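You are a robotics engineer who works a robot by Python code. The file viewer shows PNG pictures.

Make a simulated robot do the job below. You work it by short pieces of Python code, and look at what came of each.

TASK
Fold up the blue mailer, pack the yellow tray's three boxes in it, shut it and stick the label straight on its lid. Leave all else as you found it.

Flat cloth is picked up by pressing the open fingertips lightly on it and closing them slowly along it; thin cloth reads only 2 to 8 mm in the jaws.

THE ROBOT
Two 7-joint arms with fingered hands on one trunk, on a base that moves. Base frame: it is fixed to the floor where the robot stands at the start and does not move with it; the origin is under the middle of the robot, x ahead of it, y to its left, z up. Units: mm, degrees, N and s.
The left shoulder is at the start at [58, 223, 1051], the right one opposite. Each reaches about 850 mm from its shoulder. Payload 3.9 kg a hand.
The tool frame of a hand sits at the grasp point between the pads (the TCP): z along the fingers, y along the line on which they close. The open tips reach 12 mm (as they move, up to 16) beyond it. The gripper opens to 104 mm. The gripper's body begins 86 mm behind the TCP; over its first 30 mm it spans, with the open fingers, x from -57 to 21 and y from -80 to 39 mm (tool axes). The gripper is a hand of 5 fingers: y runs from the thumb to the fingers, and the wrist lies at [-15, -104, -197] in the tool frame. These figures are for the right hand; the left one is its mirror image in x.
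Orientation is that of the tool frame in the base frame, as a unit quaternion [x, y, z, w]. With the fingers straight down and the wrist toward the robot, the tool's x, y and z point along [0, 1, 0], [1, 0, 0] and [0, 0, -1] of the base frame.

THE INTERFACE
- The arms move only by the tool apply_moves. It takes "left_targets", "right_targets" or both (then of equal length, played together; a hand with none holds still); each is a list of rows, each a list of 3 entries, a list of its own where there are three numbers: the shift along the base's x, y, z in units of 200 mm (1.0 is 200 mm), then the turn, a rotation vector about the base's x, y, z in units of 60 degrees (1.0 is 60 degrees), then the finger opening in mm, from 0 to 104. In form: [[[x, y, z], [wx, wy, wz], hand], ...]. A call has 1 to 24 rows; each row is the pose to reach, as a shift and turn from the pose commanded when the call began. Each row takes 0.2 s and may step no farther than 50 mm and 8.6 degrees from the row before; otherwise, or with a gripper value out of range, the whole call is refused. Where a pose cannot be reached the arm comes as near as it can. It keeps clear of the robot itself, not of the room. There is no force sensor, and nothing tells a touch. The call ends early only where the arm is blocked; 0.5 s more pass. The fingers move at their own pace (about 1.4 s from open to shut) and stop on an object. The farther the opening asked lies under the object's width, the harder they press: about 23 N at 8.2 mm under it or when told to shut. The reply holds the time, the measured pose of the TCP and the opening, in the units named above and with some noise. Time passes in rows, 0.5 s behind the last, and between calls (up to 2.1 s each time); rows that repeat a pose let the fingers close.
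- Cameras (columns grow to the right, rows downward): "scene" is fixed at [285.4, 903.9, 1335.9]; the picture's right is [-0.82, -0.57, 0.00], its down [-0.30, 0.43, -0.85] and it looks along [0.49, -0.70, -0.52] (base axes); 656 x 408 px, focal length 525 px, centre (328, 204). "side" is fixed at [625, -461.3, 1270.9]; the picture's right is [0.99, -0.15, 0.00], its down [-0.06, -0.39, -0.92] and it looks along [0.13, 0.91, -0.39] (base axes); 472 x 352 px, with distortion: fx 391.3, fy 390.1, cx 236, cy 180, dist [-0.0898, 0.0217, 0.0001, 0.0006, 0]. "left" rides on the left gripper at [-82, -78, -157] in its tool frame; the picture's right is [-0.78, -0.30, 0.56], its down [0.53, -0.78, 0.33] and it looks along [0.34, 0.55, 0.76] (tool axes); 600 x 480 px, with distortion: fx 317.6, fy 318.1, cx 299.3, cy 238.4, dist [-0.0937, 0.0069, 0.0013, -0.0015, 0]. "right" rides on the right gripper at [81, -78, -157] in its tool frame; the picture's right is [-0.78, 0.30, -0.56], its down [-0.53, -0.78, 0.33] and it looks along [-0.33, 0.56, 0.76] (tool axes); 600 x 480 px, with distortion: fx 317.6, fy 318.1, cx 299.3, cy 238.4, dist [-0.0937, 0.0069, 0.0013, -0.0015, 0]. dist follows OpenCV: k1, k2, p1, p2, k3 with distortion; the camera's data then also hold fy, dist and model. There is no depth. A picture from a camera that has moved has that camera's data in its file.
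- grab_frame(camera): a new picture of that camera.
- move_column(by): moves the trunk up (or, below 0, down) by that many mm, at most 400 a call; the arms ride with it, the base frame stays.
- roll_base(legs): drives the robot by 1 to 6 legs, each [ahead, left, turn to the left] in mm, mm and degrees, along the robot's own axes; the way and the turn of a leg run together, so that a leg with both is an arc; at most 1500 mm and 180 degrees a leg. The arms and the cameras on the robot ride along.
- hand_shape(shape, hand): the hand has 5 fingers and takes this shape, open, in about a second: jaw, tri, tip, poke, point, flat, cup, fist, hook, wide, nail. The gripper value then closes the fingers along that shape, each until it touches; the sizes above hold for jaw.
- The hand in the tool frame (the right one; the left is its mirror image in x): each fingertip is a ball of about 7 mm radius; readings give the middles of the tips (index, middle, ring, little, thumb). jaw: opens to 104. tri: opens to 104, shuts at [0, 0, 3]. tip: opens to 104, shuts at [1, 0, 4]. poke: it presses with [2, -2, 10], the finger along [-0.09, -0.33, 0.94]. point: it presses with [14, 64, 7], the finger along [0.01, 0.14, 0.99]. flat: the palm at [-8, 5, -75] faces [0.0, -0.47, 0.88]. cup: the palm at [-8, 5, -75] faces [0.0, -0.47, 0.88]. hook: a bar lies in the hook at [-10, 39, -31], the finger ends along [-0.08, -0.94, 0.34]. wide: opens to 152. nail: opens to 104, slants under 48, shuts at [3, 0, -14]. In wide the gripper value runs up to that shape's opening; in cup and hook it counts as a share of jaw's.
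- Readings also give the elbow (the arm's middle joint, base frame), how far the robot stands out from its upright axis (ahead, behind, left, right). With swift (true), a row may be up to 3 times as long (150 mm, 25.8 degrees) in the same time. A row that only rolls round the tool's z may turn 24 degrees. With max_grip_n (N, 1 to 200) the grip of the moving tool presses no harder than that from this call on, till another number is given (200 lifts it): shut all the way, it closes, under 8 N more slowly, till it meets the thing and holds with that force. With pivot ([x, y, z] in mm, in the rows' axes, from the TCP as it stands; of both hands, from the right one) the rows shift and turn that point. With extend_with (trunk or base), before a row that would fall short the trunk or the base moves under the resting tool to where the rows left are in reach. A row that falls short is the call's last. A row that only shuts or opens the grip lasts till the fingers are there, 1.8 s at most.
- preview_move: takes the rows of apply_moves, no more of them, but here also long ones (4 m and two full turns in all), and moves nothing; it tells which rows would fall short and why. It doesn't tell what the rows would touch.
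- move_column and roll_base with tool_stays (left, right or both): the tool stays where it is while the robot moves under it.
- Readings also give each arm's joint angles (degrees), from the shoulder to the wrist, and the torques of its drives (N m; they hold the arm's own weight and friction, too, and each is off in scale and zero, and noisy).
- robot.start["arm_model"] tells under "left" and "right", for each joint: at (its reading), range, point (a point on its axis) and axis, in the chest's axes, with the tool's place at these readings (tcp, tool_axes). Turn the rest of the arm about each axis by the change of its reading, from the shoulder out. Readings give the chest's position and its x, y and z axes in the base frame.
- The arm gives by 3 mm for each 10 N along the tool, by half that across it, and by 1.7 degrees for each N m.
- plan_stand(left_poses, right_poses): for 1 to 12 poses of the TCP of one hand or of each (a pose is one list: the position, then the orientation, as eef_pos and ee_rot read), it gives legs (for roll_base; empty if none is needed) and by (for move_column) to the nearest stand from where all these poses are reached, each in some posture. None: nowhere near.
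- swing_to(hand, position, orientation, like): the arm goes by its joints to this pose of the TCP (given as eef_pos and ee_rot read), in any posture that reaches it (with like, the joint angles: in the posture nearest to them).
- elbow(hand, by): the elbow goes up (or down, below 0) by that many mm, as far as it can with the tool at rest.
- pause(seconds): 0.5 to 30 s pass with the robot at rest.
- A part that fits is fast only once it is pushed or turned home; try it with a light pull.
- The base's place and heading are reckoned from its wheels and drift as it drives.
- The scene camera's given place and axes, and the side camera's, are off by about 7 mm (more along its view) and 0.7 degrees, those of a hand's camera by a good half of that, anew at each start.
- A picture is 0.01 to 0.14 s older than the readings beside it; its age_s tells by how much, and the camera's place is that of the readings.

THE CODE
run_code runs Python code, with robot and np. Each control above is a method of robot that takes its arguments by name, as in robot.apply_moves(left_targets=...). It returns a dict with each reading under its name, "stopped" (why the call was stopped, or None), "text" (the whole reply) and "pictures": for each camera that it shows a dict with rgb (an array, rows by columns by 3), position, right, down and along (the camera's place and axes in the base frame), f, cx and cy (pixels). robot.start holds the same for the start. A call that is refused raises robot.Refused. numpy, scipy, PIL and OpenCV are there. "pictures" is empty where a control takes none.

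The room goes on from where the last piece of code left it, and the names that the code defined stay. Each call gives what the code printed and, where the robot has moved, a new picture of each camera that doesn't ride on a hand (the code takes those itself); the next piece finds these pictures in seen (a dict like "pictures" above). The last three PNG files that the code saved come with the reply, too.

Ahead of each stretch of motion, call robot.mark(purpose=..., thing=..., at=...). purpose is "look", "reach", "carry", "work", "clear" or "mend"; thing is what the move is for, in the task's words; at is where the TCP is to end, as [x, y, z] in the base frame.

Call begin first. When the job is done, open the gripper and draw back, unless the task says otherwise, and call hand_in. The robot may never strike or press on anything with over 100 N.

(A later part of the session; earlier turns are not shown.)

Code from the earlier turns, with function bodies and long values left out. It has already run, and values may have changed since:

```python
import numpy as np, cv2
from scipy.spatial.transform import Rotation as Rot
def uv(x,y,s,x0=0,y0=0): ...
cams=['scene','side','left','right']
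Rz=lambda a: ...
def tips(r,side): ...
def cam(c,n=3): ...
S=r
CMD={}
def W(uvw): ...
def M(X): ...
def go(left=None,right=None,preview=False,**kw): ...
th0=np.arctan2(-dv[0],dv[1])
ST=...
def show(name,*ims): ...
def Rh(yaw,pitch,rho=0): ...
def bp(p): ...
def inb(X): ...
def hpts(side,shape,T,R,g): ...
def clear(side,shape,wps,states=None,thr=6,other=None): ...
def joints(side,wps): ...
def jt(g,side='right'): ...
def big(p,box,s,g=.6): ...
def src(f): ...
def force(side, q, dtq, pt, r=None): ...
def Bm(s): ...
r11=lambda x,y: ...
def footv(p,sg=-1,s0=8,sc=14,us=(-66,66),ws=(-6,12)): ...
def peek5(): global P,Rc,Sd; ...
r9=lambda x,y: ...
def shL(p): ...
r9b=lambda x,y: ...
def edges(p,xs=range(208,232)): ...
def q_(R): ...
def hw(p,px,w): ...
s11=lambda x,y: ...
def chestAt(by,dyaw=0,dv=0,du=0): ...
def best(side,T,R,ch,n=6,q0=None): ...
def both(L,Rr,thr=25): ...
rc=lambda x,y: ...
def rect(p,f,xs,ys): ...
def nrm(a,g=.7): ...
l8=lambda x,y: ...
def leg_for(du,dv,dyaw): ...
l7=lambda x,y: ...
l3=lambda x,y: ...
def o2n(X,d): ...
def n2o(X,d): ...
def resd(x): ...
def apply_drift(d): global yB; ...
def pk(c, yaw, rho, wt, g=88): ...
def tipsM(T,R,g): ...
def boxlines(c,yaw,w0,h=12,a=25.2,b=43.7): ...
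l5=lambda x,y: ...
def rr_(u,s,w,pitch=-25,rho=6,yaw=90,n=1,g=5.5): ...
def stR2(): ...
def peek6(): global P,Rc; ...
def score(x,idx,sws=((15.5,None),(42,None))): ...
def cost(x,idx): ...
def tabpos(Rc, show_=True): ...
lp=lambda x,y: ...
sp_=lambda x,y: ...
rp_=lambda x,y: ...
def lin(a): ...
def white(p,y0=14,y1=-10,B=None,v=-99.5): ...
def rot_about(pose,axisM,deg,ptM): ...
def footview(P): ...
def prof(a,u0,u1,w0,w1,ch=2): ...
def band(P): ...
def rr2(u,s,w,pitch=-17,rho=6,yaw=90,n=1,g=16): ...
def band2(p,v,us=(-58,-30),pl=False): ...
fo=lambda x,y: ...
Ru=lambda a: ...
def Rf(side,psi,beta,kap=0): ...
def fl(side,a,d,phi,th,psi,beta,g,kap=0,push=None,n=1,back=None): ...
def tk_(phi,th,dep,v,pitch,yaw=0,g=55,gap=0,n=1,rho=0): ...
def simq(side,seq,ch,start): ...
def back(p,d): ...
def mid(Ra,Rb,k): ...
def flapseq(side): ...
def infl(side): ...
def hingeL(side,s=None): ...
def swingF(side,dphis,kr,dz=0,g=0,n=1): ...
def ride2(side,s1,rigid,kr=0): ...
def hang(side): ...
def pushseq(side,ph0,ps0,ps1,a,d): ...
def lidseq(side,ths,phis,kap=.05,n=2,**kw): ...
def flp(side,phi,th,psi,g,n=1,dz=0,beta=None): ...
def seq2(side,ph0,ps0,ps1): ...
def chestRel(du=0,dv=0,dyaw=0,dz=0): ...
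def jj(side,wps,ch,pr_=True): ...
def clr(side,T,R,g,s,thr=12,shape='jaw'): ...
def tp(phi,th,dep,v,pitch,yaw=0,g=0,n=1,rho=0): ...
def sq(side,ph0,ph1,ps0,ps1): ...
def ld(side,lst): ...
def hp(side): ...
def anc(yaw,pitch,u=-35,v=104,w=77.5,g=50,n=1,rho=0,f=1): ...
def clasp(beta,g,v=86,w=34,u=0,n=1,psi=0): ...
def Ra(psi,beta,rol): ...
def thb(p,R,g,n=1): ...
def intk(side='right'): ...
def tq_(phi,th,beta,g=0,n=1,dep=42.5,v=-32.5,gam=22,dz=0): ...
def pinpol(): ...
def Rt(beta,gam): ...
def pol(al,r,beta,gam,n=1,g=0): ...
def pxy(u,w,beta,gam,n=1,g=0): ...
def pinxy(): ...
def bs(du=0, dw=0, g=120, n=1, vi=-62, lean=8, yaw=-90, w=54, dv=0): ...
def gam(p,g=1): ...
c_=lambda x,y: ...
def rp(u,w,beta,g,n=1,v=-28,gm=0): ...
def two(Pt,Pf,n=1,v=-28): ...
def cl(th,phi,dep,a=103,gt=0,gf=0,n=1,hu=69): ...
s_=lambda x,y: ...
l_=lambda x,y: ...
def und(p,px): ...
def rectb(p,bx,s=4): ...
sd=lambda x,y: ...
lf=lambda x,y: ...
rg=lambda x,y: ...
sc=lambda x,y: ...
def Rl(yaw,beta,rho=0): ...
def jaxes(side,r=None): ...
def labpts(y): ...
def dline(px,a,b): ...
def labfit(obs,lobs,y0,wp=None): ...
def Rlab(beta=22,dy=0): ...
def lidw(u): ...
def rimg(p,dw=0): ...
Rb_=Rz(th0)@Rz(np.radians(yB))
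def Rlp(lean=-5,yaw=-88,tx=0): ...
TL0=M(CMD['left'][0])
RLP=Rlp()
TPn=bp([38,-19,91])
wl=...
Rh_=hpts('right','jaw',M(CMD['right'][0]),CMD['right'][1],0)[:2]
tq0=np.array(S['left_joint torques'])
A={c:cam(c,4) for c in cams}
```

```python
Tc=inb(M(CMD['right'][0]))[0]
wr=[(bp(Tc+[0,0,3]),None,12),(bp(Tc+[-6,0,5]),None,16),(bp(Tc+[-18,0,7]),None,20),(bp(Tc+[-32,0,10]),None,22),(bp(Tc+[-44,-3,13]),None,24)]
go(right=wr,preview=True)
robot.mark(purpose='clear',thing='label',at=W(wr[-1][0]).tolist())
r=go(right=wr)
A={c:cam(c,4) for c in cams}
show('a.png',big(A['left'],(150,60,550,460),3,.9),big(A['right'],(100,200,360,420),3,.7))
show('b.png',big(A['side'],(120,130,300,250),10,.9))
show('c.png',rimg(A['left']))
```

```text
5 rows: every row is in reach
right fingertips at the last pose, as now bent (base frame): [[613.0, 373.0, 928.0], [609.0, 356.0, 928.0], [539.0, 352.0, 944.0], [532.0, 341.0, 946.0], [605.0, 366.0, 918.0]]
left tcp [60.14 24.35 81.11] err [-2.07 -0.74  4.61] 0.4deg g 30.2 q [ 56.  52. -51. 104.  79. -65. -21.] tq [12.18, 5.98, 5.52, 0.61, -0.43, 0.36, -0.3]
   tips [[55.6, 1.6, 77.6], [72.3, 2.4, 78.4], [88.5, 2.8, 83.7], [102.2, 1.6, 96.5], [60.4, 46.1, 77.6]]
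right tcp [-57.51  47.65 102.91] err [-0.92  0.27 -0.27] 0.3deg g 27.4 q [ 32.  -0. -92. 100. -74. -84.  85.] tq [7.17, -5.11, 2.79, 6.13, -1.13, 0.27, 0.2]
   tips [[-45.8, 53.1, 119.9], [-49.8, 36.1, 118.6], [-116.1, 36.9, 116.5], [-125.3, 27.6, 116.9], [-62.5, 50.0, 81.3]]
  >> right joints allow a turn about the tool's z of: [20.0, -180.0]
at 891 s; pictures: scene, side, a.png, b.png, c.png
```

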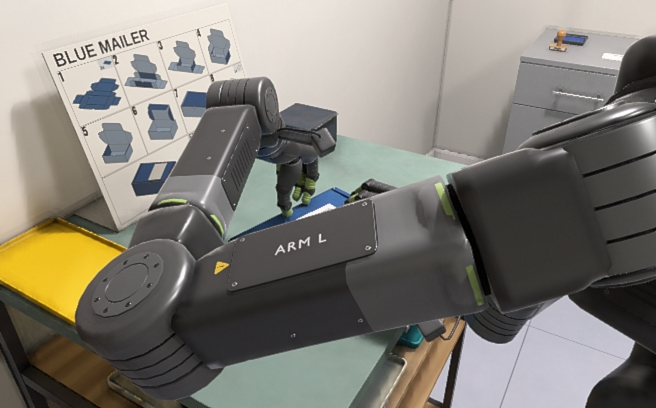

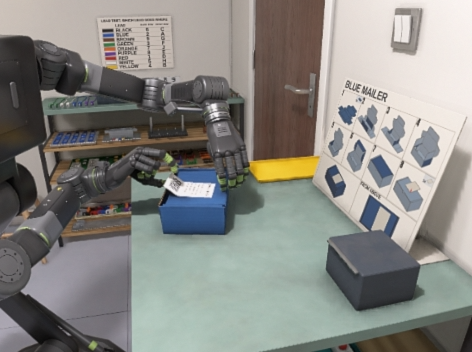

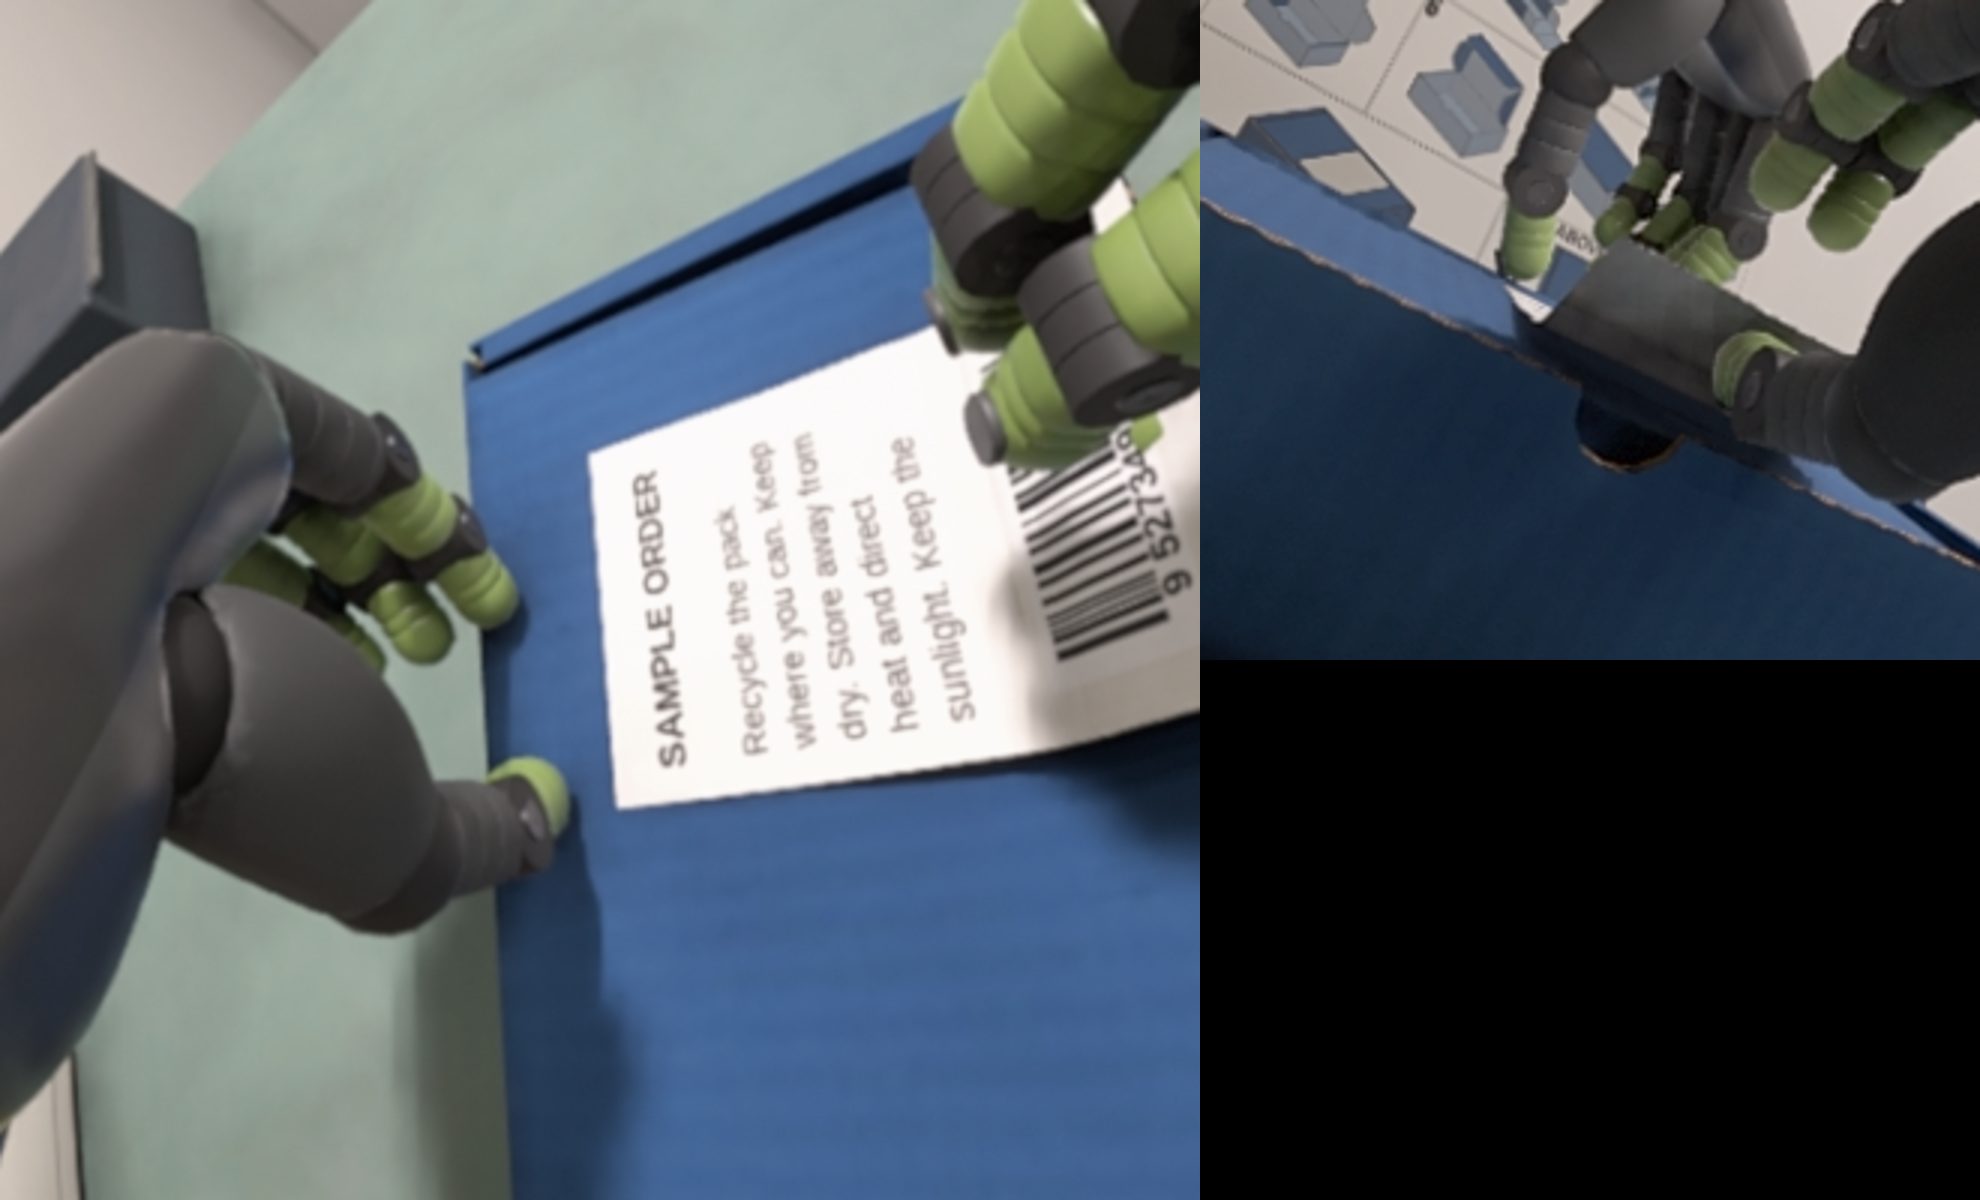

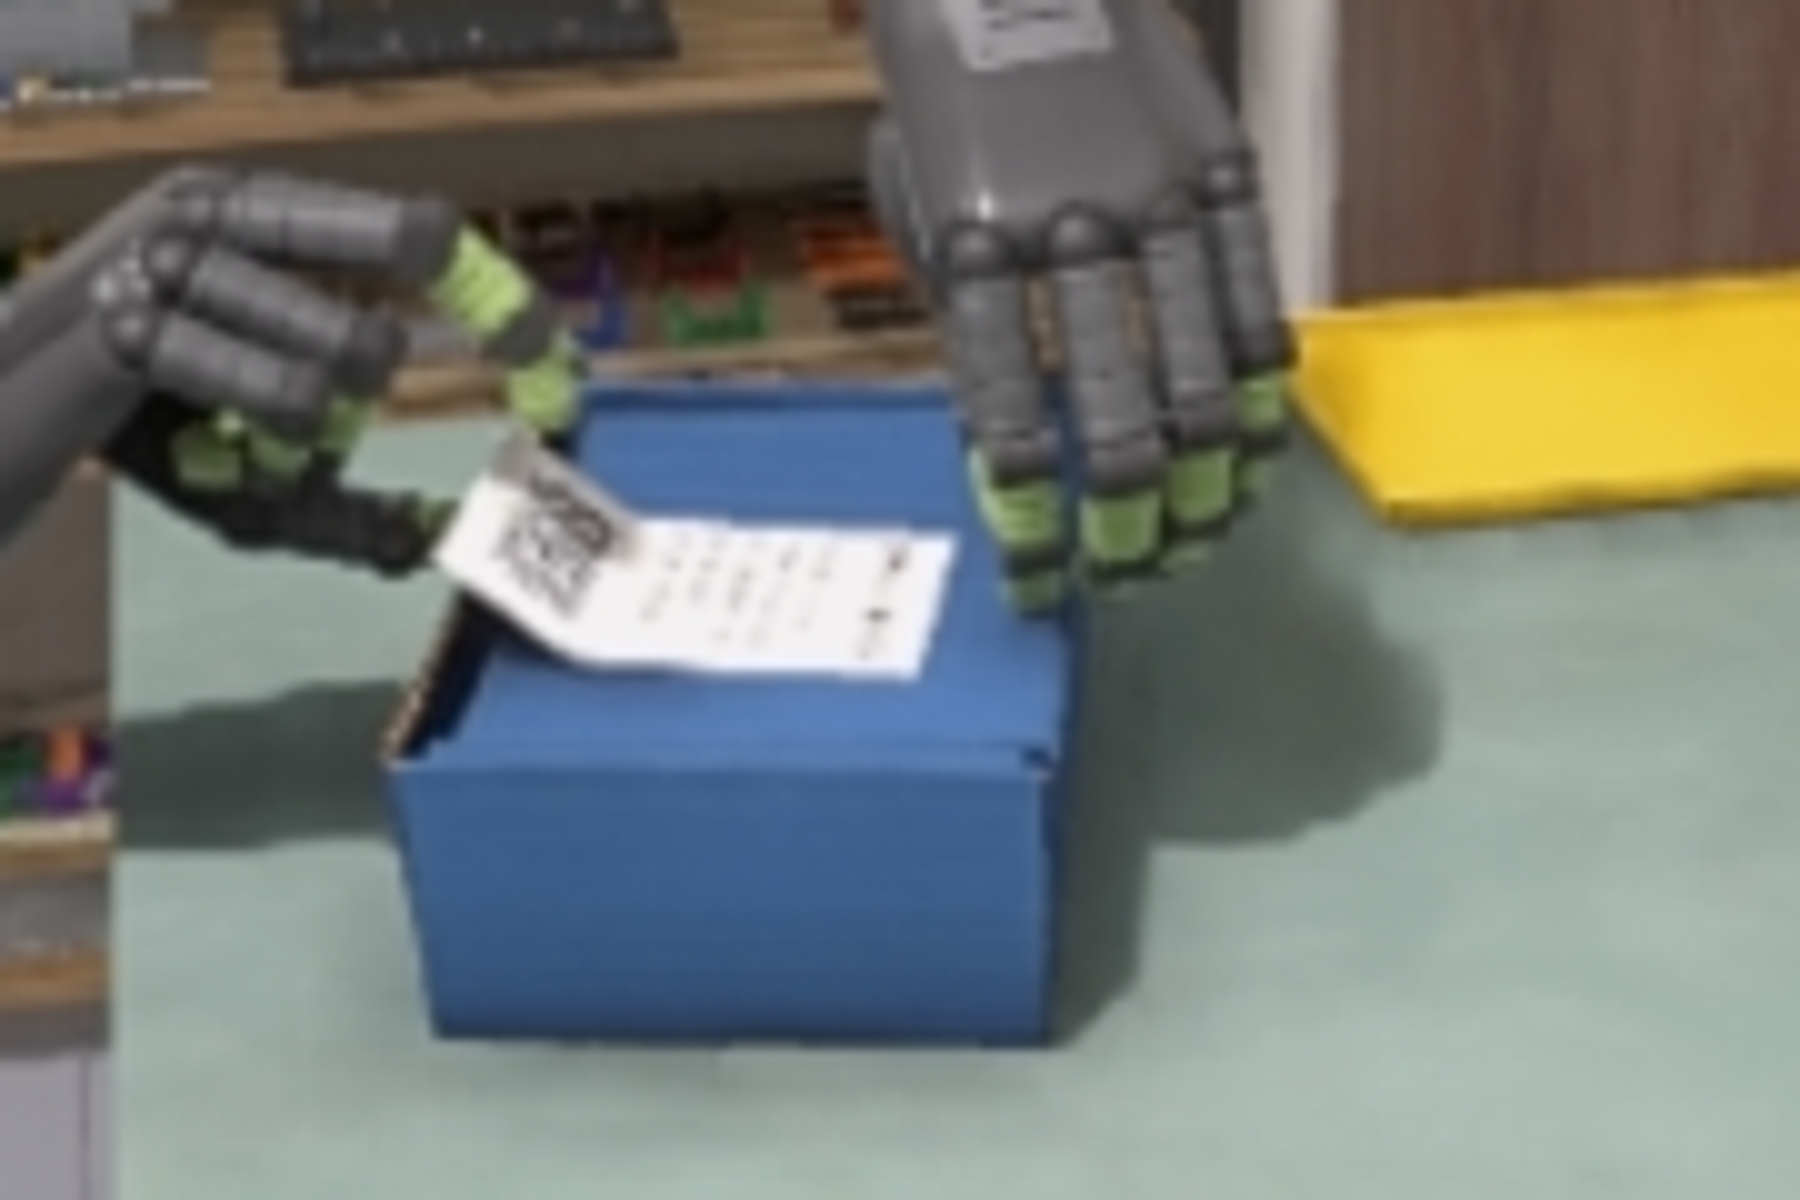

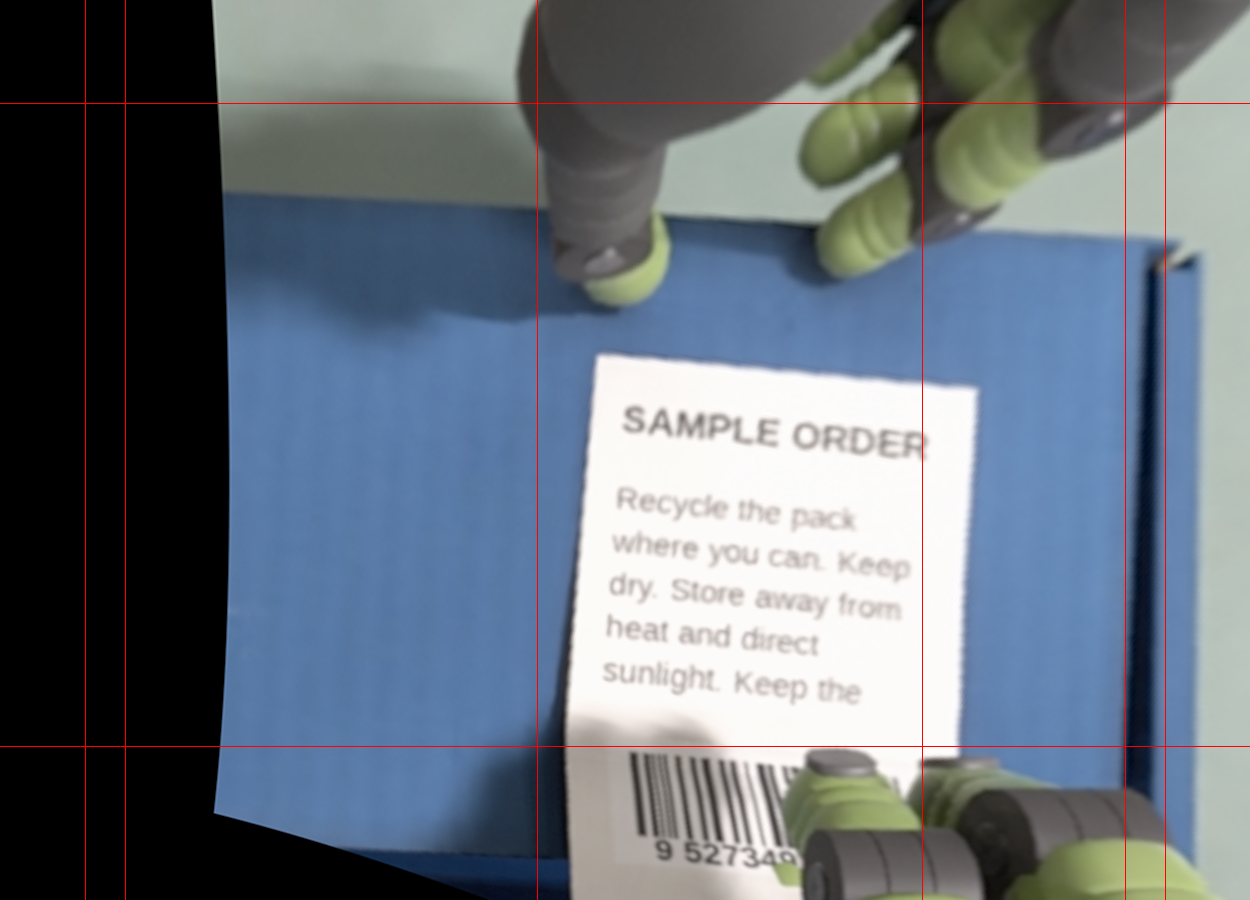

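```python
A2={c:cam(c,6) for c in cams}
show('a.png',big(A2['right'],(190,230,350,380),11,.45))
show('b.png',big(A2['left'],(440,90,600,330),6,.9))
show('c.png',big(A2['side'],(135,140,225,210),20,.9))
print(S['text'])
```

```text
time_s: 890.8
left_eef_pos: [724.2, 352.9, 903.6]
left_ee_rot: [0.997, 0.061, 0.04, 0.01]
left_grip_width: 30.2
left_shape: wide
left_fingertips: [[-5.7, 22.5, 3.6], [11.1, 22.3, 4.2], [27.6, 22.6, 0.1], [42.3, 24.6, -11.5], [0.8, -21.8, 3.0]]
left_joint angles: [55.6, 52.1, -51.4, 104.2, 79.3, -64.7, -21.4]
left_joint torques: [12.18, 5.98, 5.52, 0.61, -0.43, 0.36, -0.3]
left_elbow: [565.9, 717.6, 1041.3]
right_eef_pos: [605.0, 366.1, 925.4]
right_ee_rot: [0.643, 0.522, 0.371, 0.421]
right_grip_width: 27.4
right_shape: tri
right_fingertips: [[9.0, 19.1, 3.0], [-8.5, 18.8, 3.8], [-25.3, -6.4, -55.3], [-36.7, -8.0, -61.5], [0.1, -22.1, 3.0]]
right_joint angles: [32.5, -0.5, -92.2, 100.3, -74.5, -84.5, 85.2]
right_joint torques: [7.17, -5.11, 2.79, 6.13, -1.13, 0.27, 0.2]
right_elbow: [299.8, 102.1, 875.8]
right joints allow a turn about the tool's z of: [20.0, -180.0]
trunk travel left (down, up): [-276.0, 115.0]
robot x, y, heading: [203.1, 353.1, -21.9]
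stands out: [553.0, 381.0, 553.0, 277.0]
chest position: [186.4, 364.3, 1161.0]
chest axes: [[0.9265, -0.3731, -0.0486], [0.3735, 0.9276, -0.0012], [0.0456, -0.017, 0.9988]]
at 891 s; pictures: a.png, b.png, c.png
```

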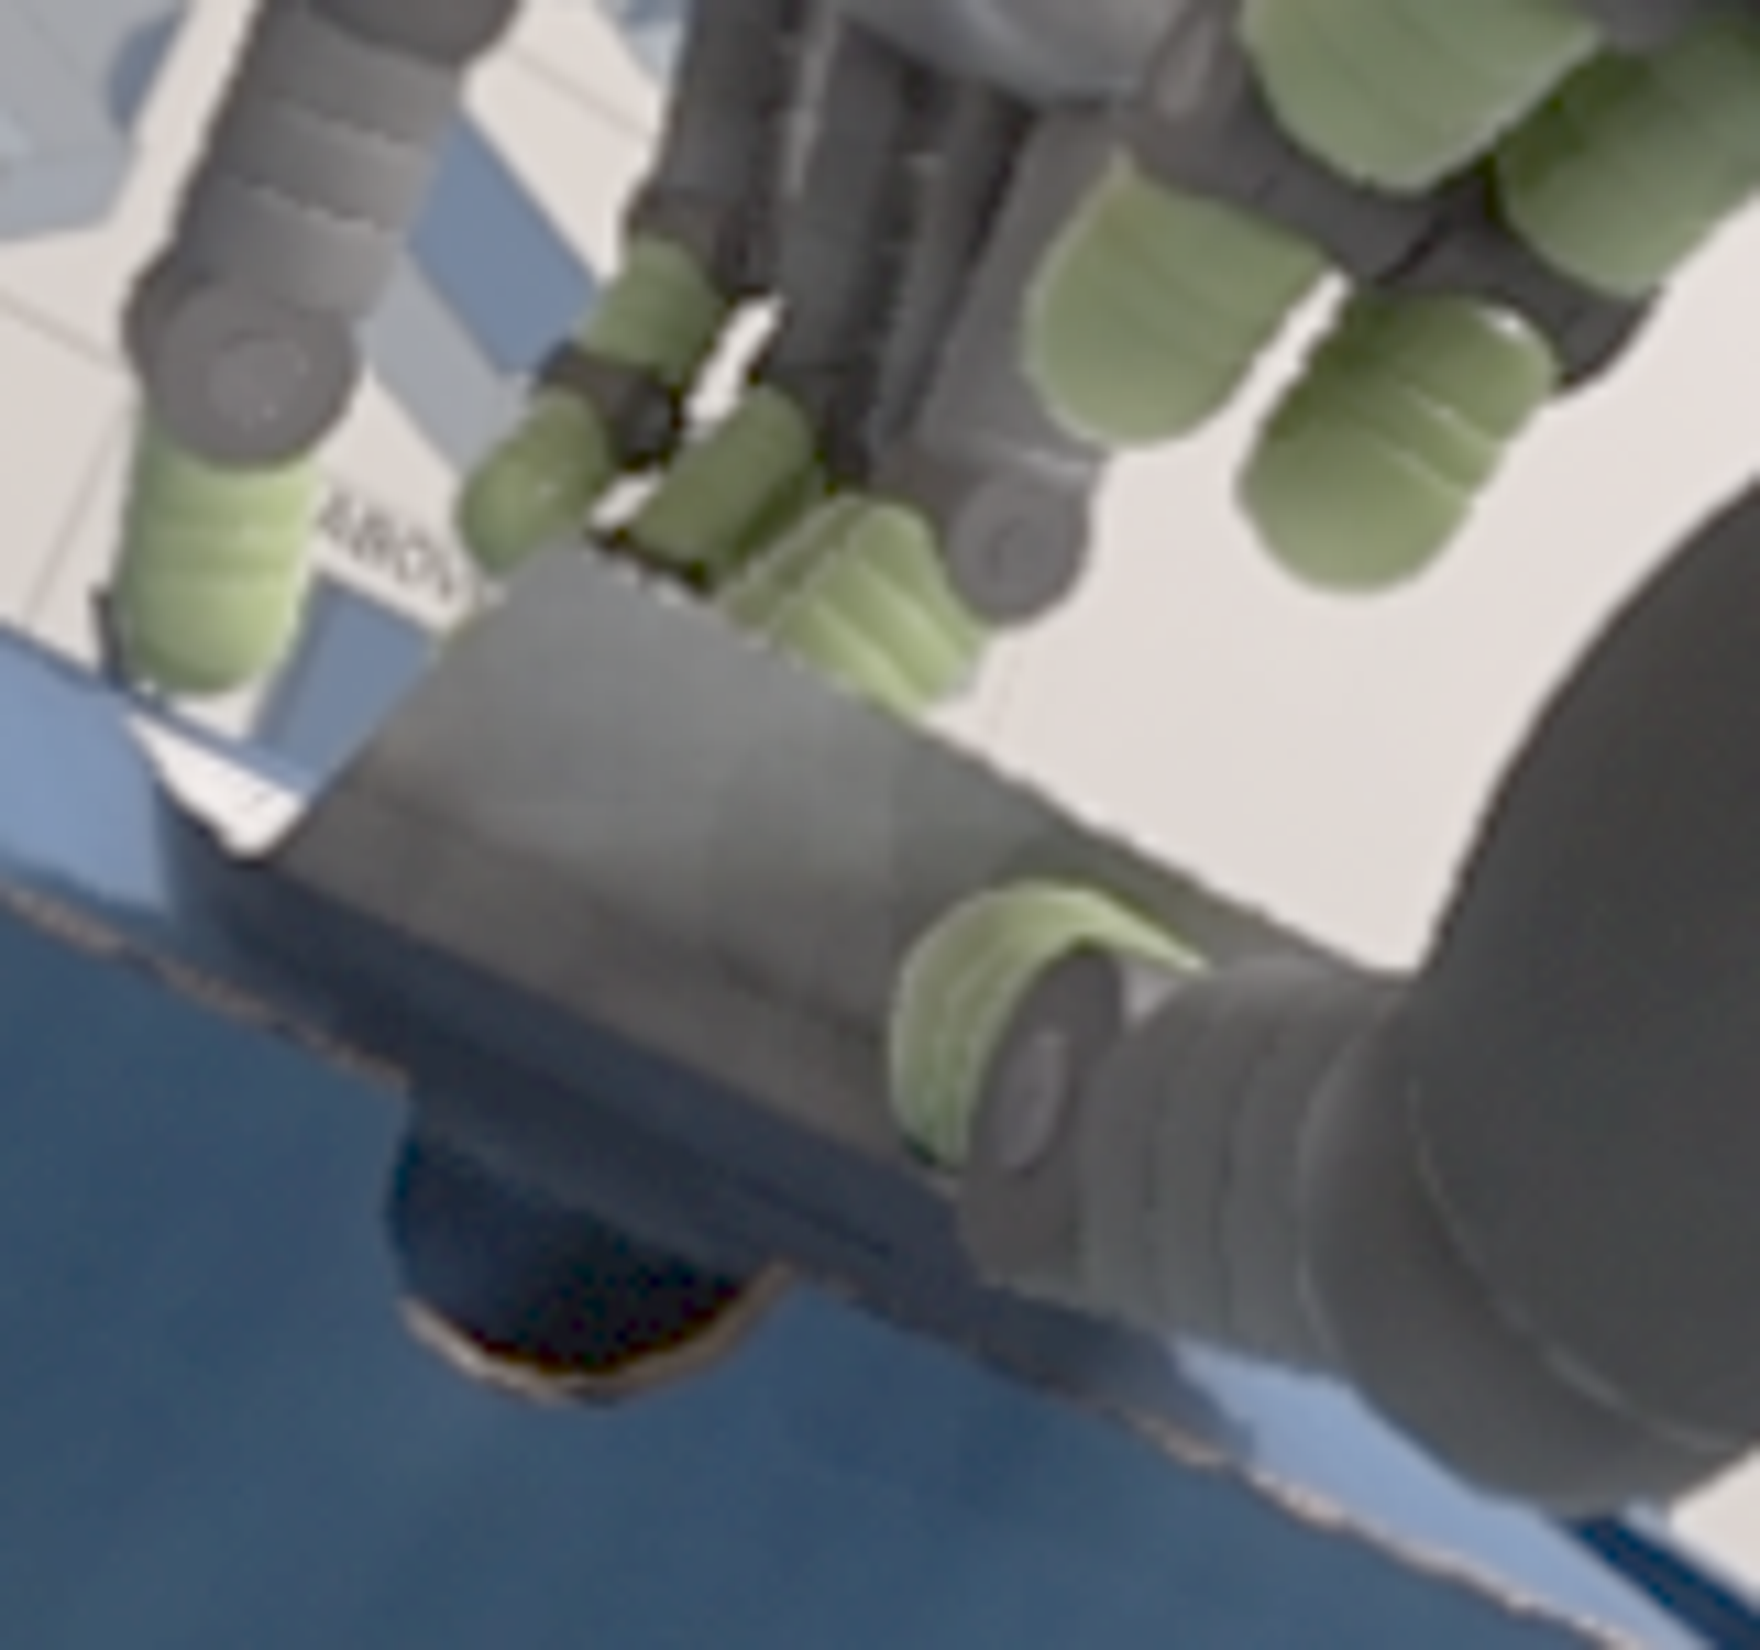

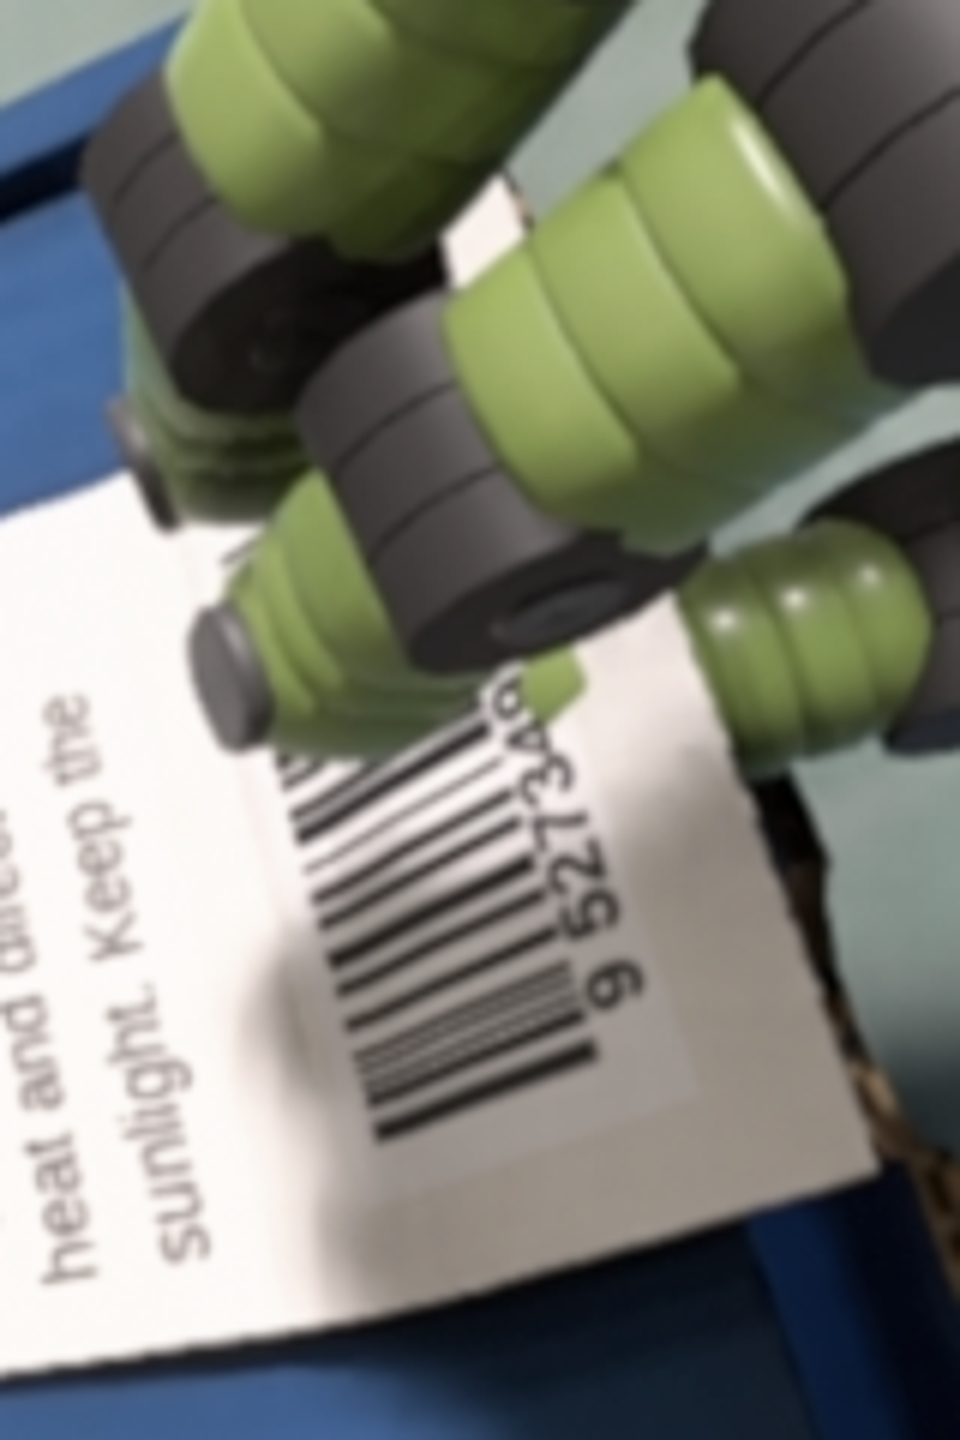

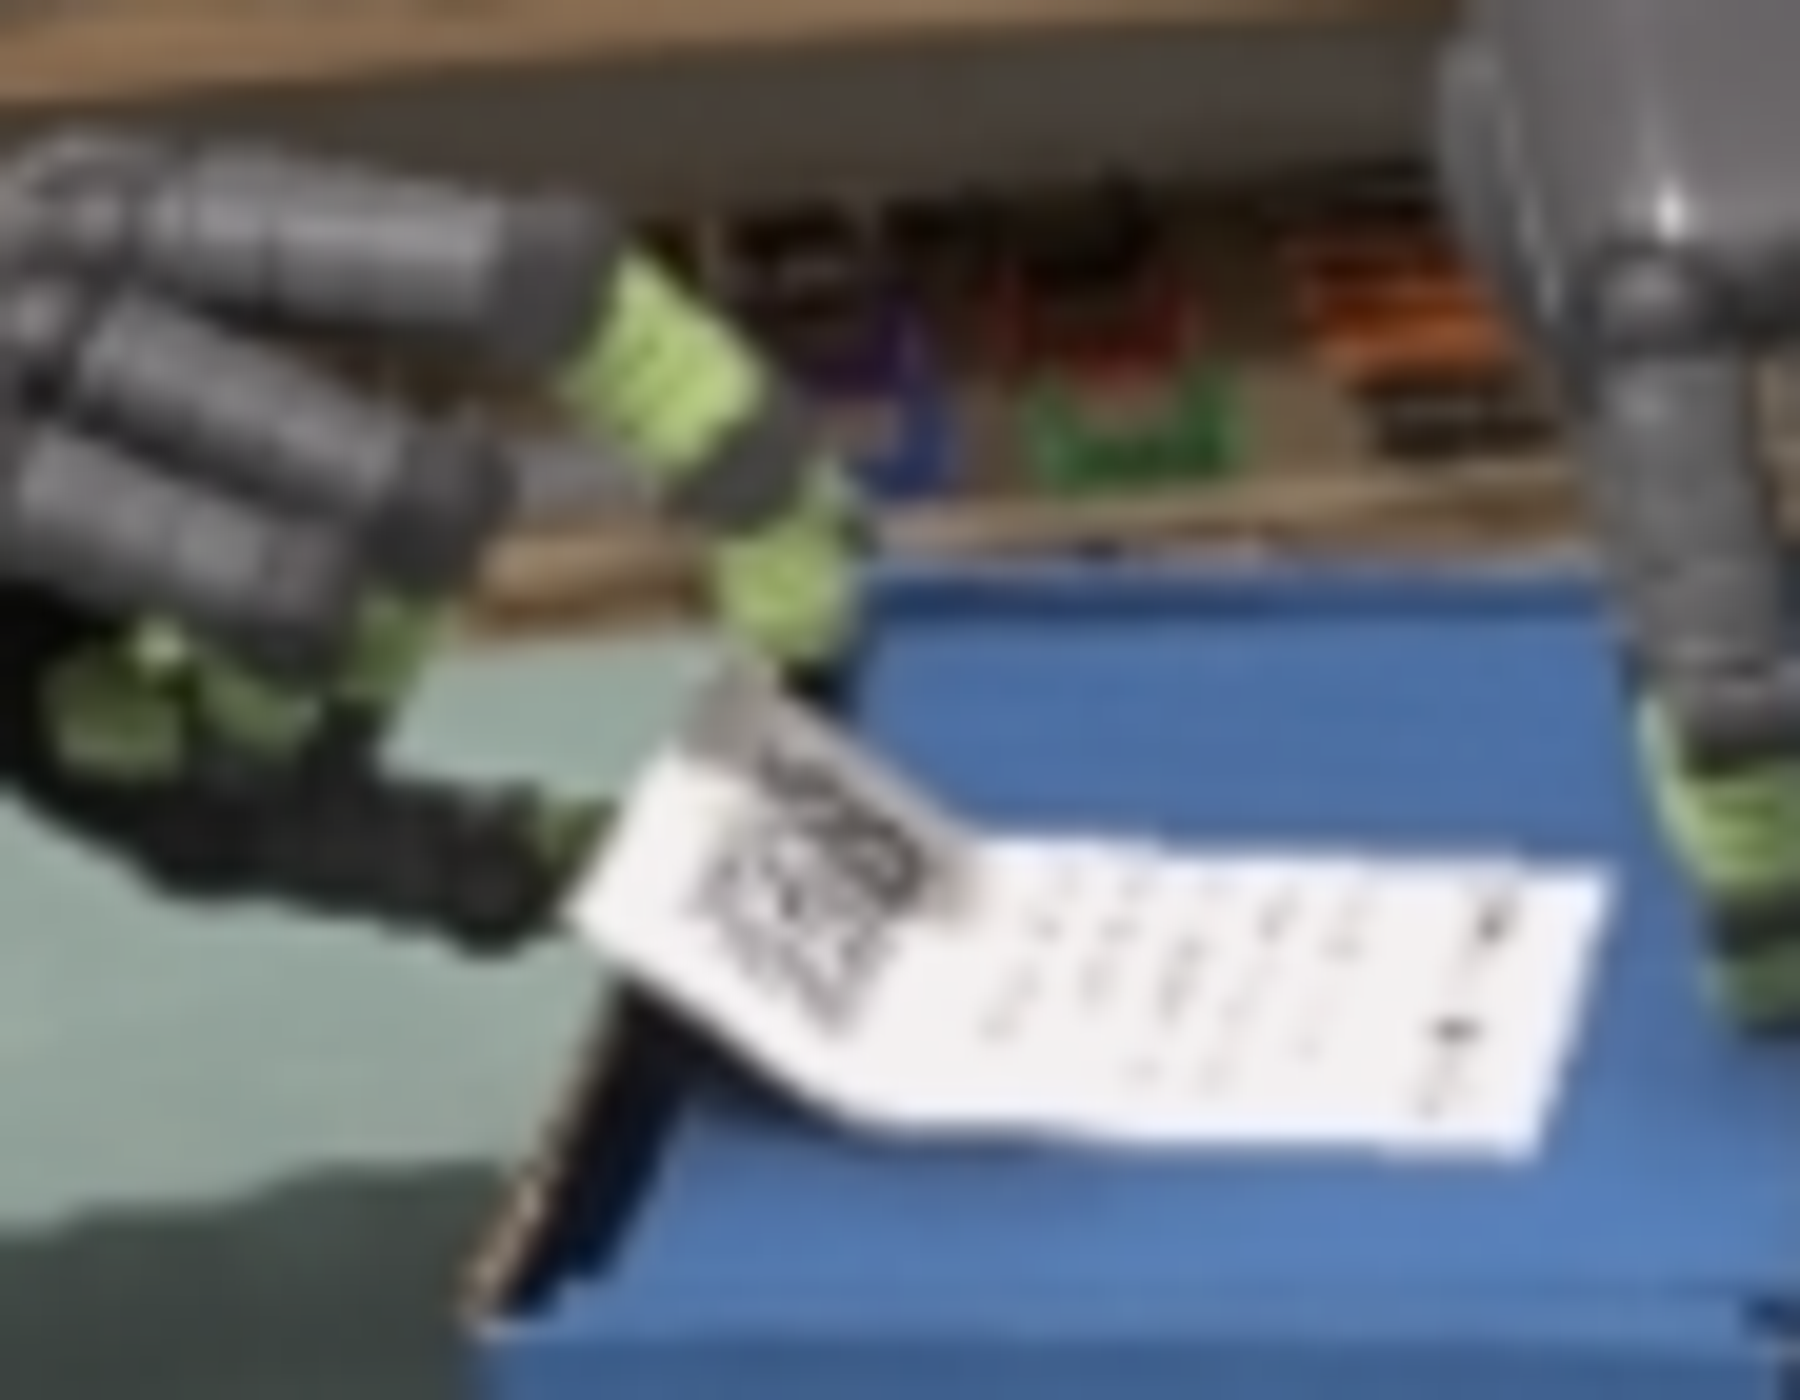

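```python
ST_old=dict(ST)
newc=bp([42,-104.4,0]); ST['yaw']=ST['yaw']-2.9; yB=ST['yaw']
d_=newc-bp([69,-96.6,0]); ST['u']+=d_[0]; ST['v']+=d_[1]; print(ST['u'],ST['v'],ST['yaw'])
Rb_=Rz(th0)@Rz(np.radians(yB))
R_,L_,Sd_=A2['right'],A2['left'],A2['side']
ob=[(L_,uv(878,1168,6,440,90),'NL',1),(L_,uv(503,172,6,440,90),'NR',1),(L_,uv(588,455,3,150,60),'FR',1),(L_,uv(618,808,3,150,60),'FL',1),
(Sd_,uv(565,915,20,135,140),'NR',1),(Sd_,uv(865,1125,20,135,140),'H1R',.5),(Sd_,uv(1535,1160,20,135,140),'FR',1),(Sd_,uv(1615,872,20,135,140),'FL',1),(Sd_,uv(975,840,20,135,140),'H1L',.5),
(R_,uv(565,537,11,190,230),'NL',1),(R_,uv(255,860,11,190,230),'H1L',.7)]
YL=labfit(ob,[(R_,uv(1380,970,11,190,230),'NL','NR')],[-65,50,92,yB,0,35,3,-2.5]); PL=labpts(YL); print({k:inb(v)[0].round(1).tolist() for k,v in PL.items()})
print('right tips',inb(M(tips(S,'right'))).round(1).tolist(),'left',inb(M(tips(S,'left'))).round(1).tolist())
print(force('left',S['left_joint angles'],np.array(S['left_joint torques'])-tq0,[0,0,0]))
show('a.png',rimg(L_)); show('b.png',rimg(Sd_))
```

```text
6.883839959617962 52.556362959920186 -15.661237327002722
[-64.   50.2  93.6 -17.2   2.1  38.8   1.9   1.9] [ 0.4  0.8 -1.1 -2.7  2.4 -0.9 -0.6  0.7  1.1  0.   0.  -0.2  0.5 -0.   0.8 -0.5  0.7 -0.4  0.  -0.1  0.2 -0.1  2.4  0.   0.   0.  -0.   0.   0.  -0.   0. ]
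{'N': [-67.6, -21.3, 93.6], 'NL': [-65.7, 17.1, 94.7], 'NR': [-69.5, -59.8, 92.5], 'H1': [-37.9, -22.1, 69.7], 'H1L': [-36.0, 16.3, 70.8], 'H1R': [-39.8, -60.6, 68.6], 'H2': [0.2, -24.0, 68.5], 'H2L': [2.1, 14.4, 69.6], 'H2R': [-1.7, -62.4, 67.4], 'F': [38.3, -25.9, 67.2], 'FL': [40.2, 12.6, 68.3], 'FR': [36.3, -64.3, 66.1]}
right tips [[-50.9, -13.7, 119.9], [-50.1, -31.1, 118.6], [-114.2, -48.3, 116.5], [-120.5, -59.8, 116.9], [-66.1, -21.2, 81.3]] left [[60.6, -36.0, 77.6], [76.6, -30.6, 78.4], [92.0, -25.9, 83.7], [105.6, -23.3, 96.5], [53.3, 8.2, 77.6]]
(array([-2.3, -2.2,  5.8]), array([-0.2,  0.5, -0.2,  0.5, -0. ,  0.3,  0.1]))
at 891 s; pictures: a.png, b.png
```

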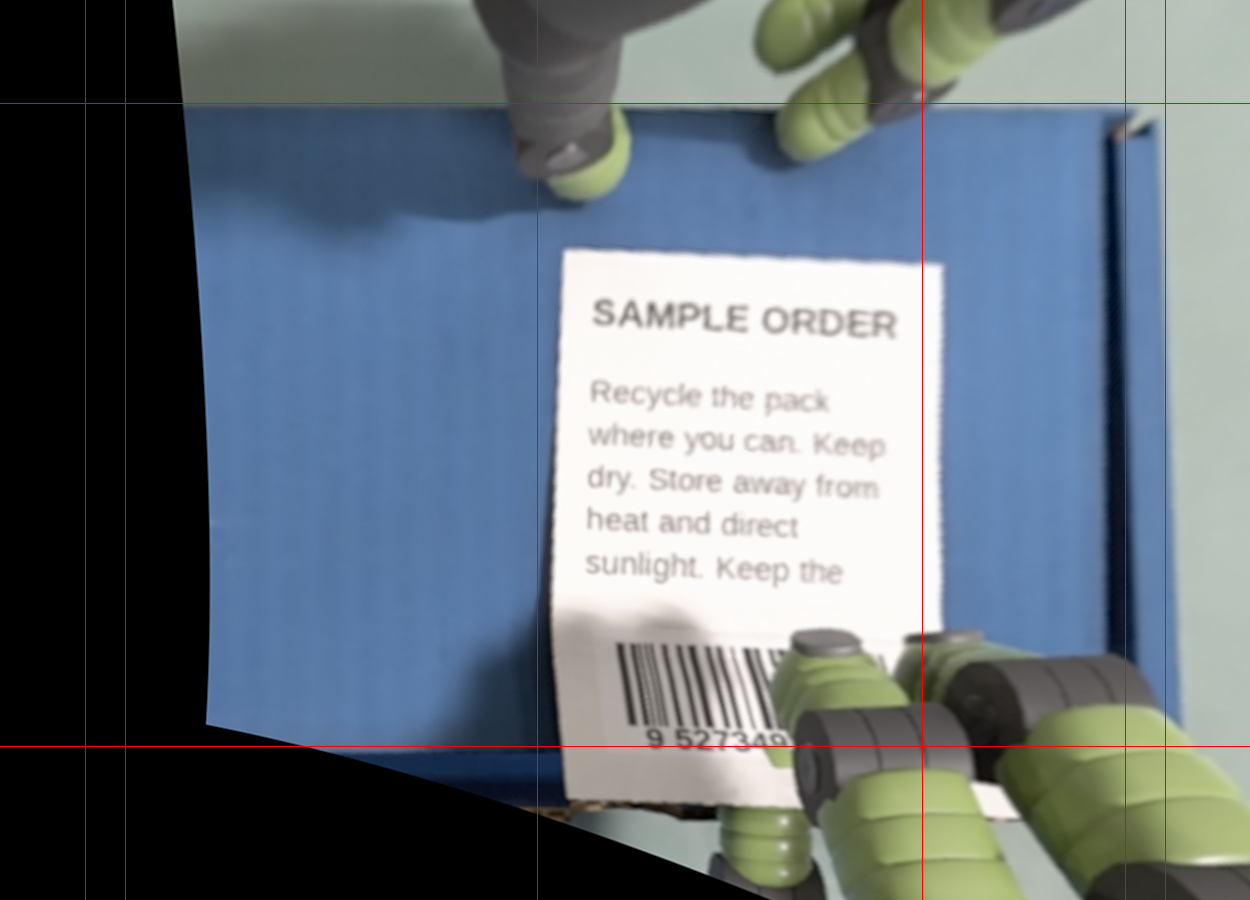

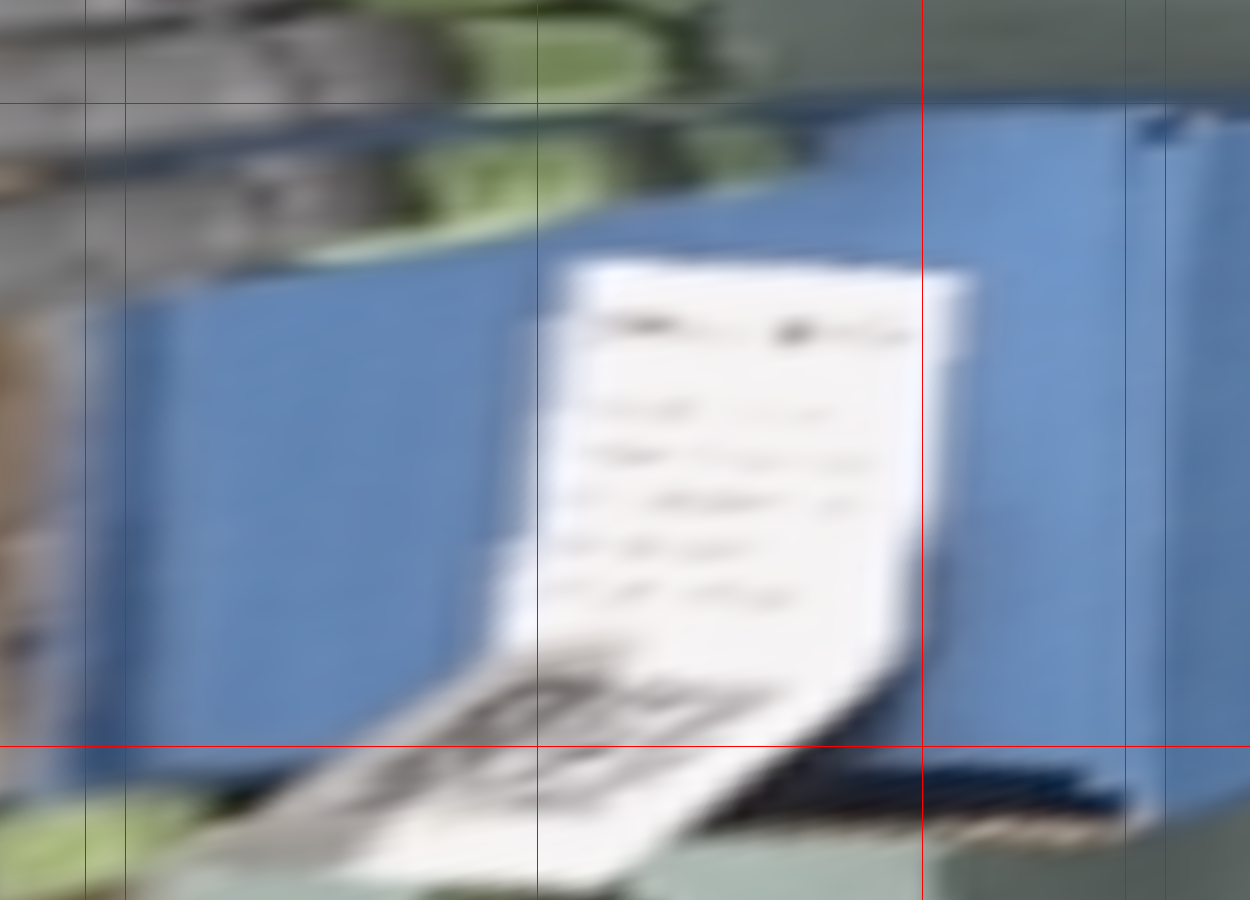

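```python
robot.mark(purpose='mend',thing='label (pinch its near end again)',at=CMD['right'][0].tolist())
r=go(right=[(None,None,0)])
print('right tips',inb(M(tips(S,'right'))).round(1).tolist())
A={c:cam(c,4) for c in cams}
show('a.png',big(A['left'],(250,60,600,380),3,.9),big(A['right'],(190,220,350,380),5,.5))
show('b.png',big(A['side'],(135,140,245,210),16,.9))
show('c.png',rimg(A['left']))
```

```text
left tcp [60.51 26.32 80.11] err [-1.7   1.23  3.61] 0.4deg g 27.9 q [ 56.  52. -52. 104.  79. -65. -21.] tq [12.41, 3.69, 4.65, 1.36, -0.06, 0.52, -0.18]
   tips [[55.6, 4.9, 75.6], [72.7, 4.4, 77.3], [88.8, 4.7, 82.9], [102.4, 3.4, 95.8], [60.7, 48.4, 76.5]]
right tcp [-56.44  47.16 103.21] err [ 0.14 -0.22  0.03] 0.4deg g 0.0 q [ 32.  -0. -92. 100. -75. -84.  85.] tq [8.56, -3.94, 3.49, 6.67, -1.11, 0.23, 0.12]
   tips [[-49.7, 54.7, 103.9], [-55.9, 37.7, 103.4], [-121.6, 38.3, 119.6], [-130.6, 29.1, 121.0], [-57.6, 47.4, 93.2]]
  >> right joints allow a turn about the tool's z of: [20.0, -180.0]
right tips [[-55.0, -13.2, 103.9], [-56.5, -31.3, 103.4], [-119.9, -48.5, 119.6], [-126.1, -59.7, 121.0], [-60.7, -22.4, 93.2]]
at 893 s; pictures: scene, side, a.png, b.png, c.png
```

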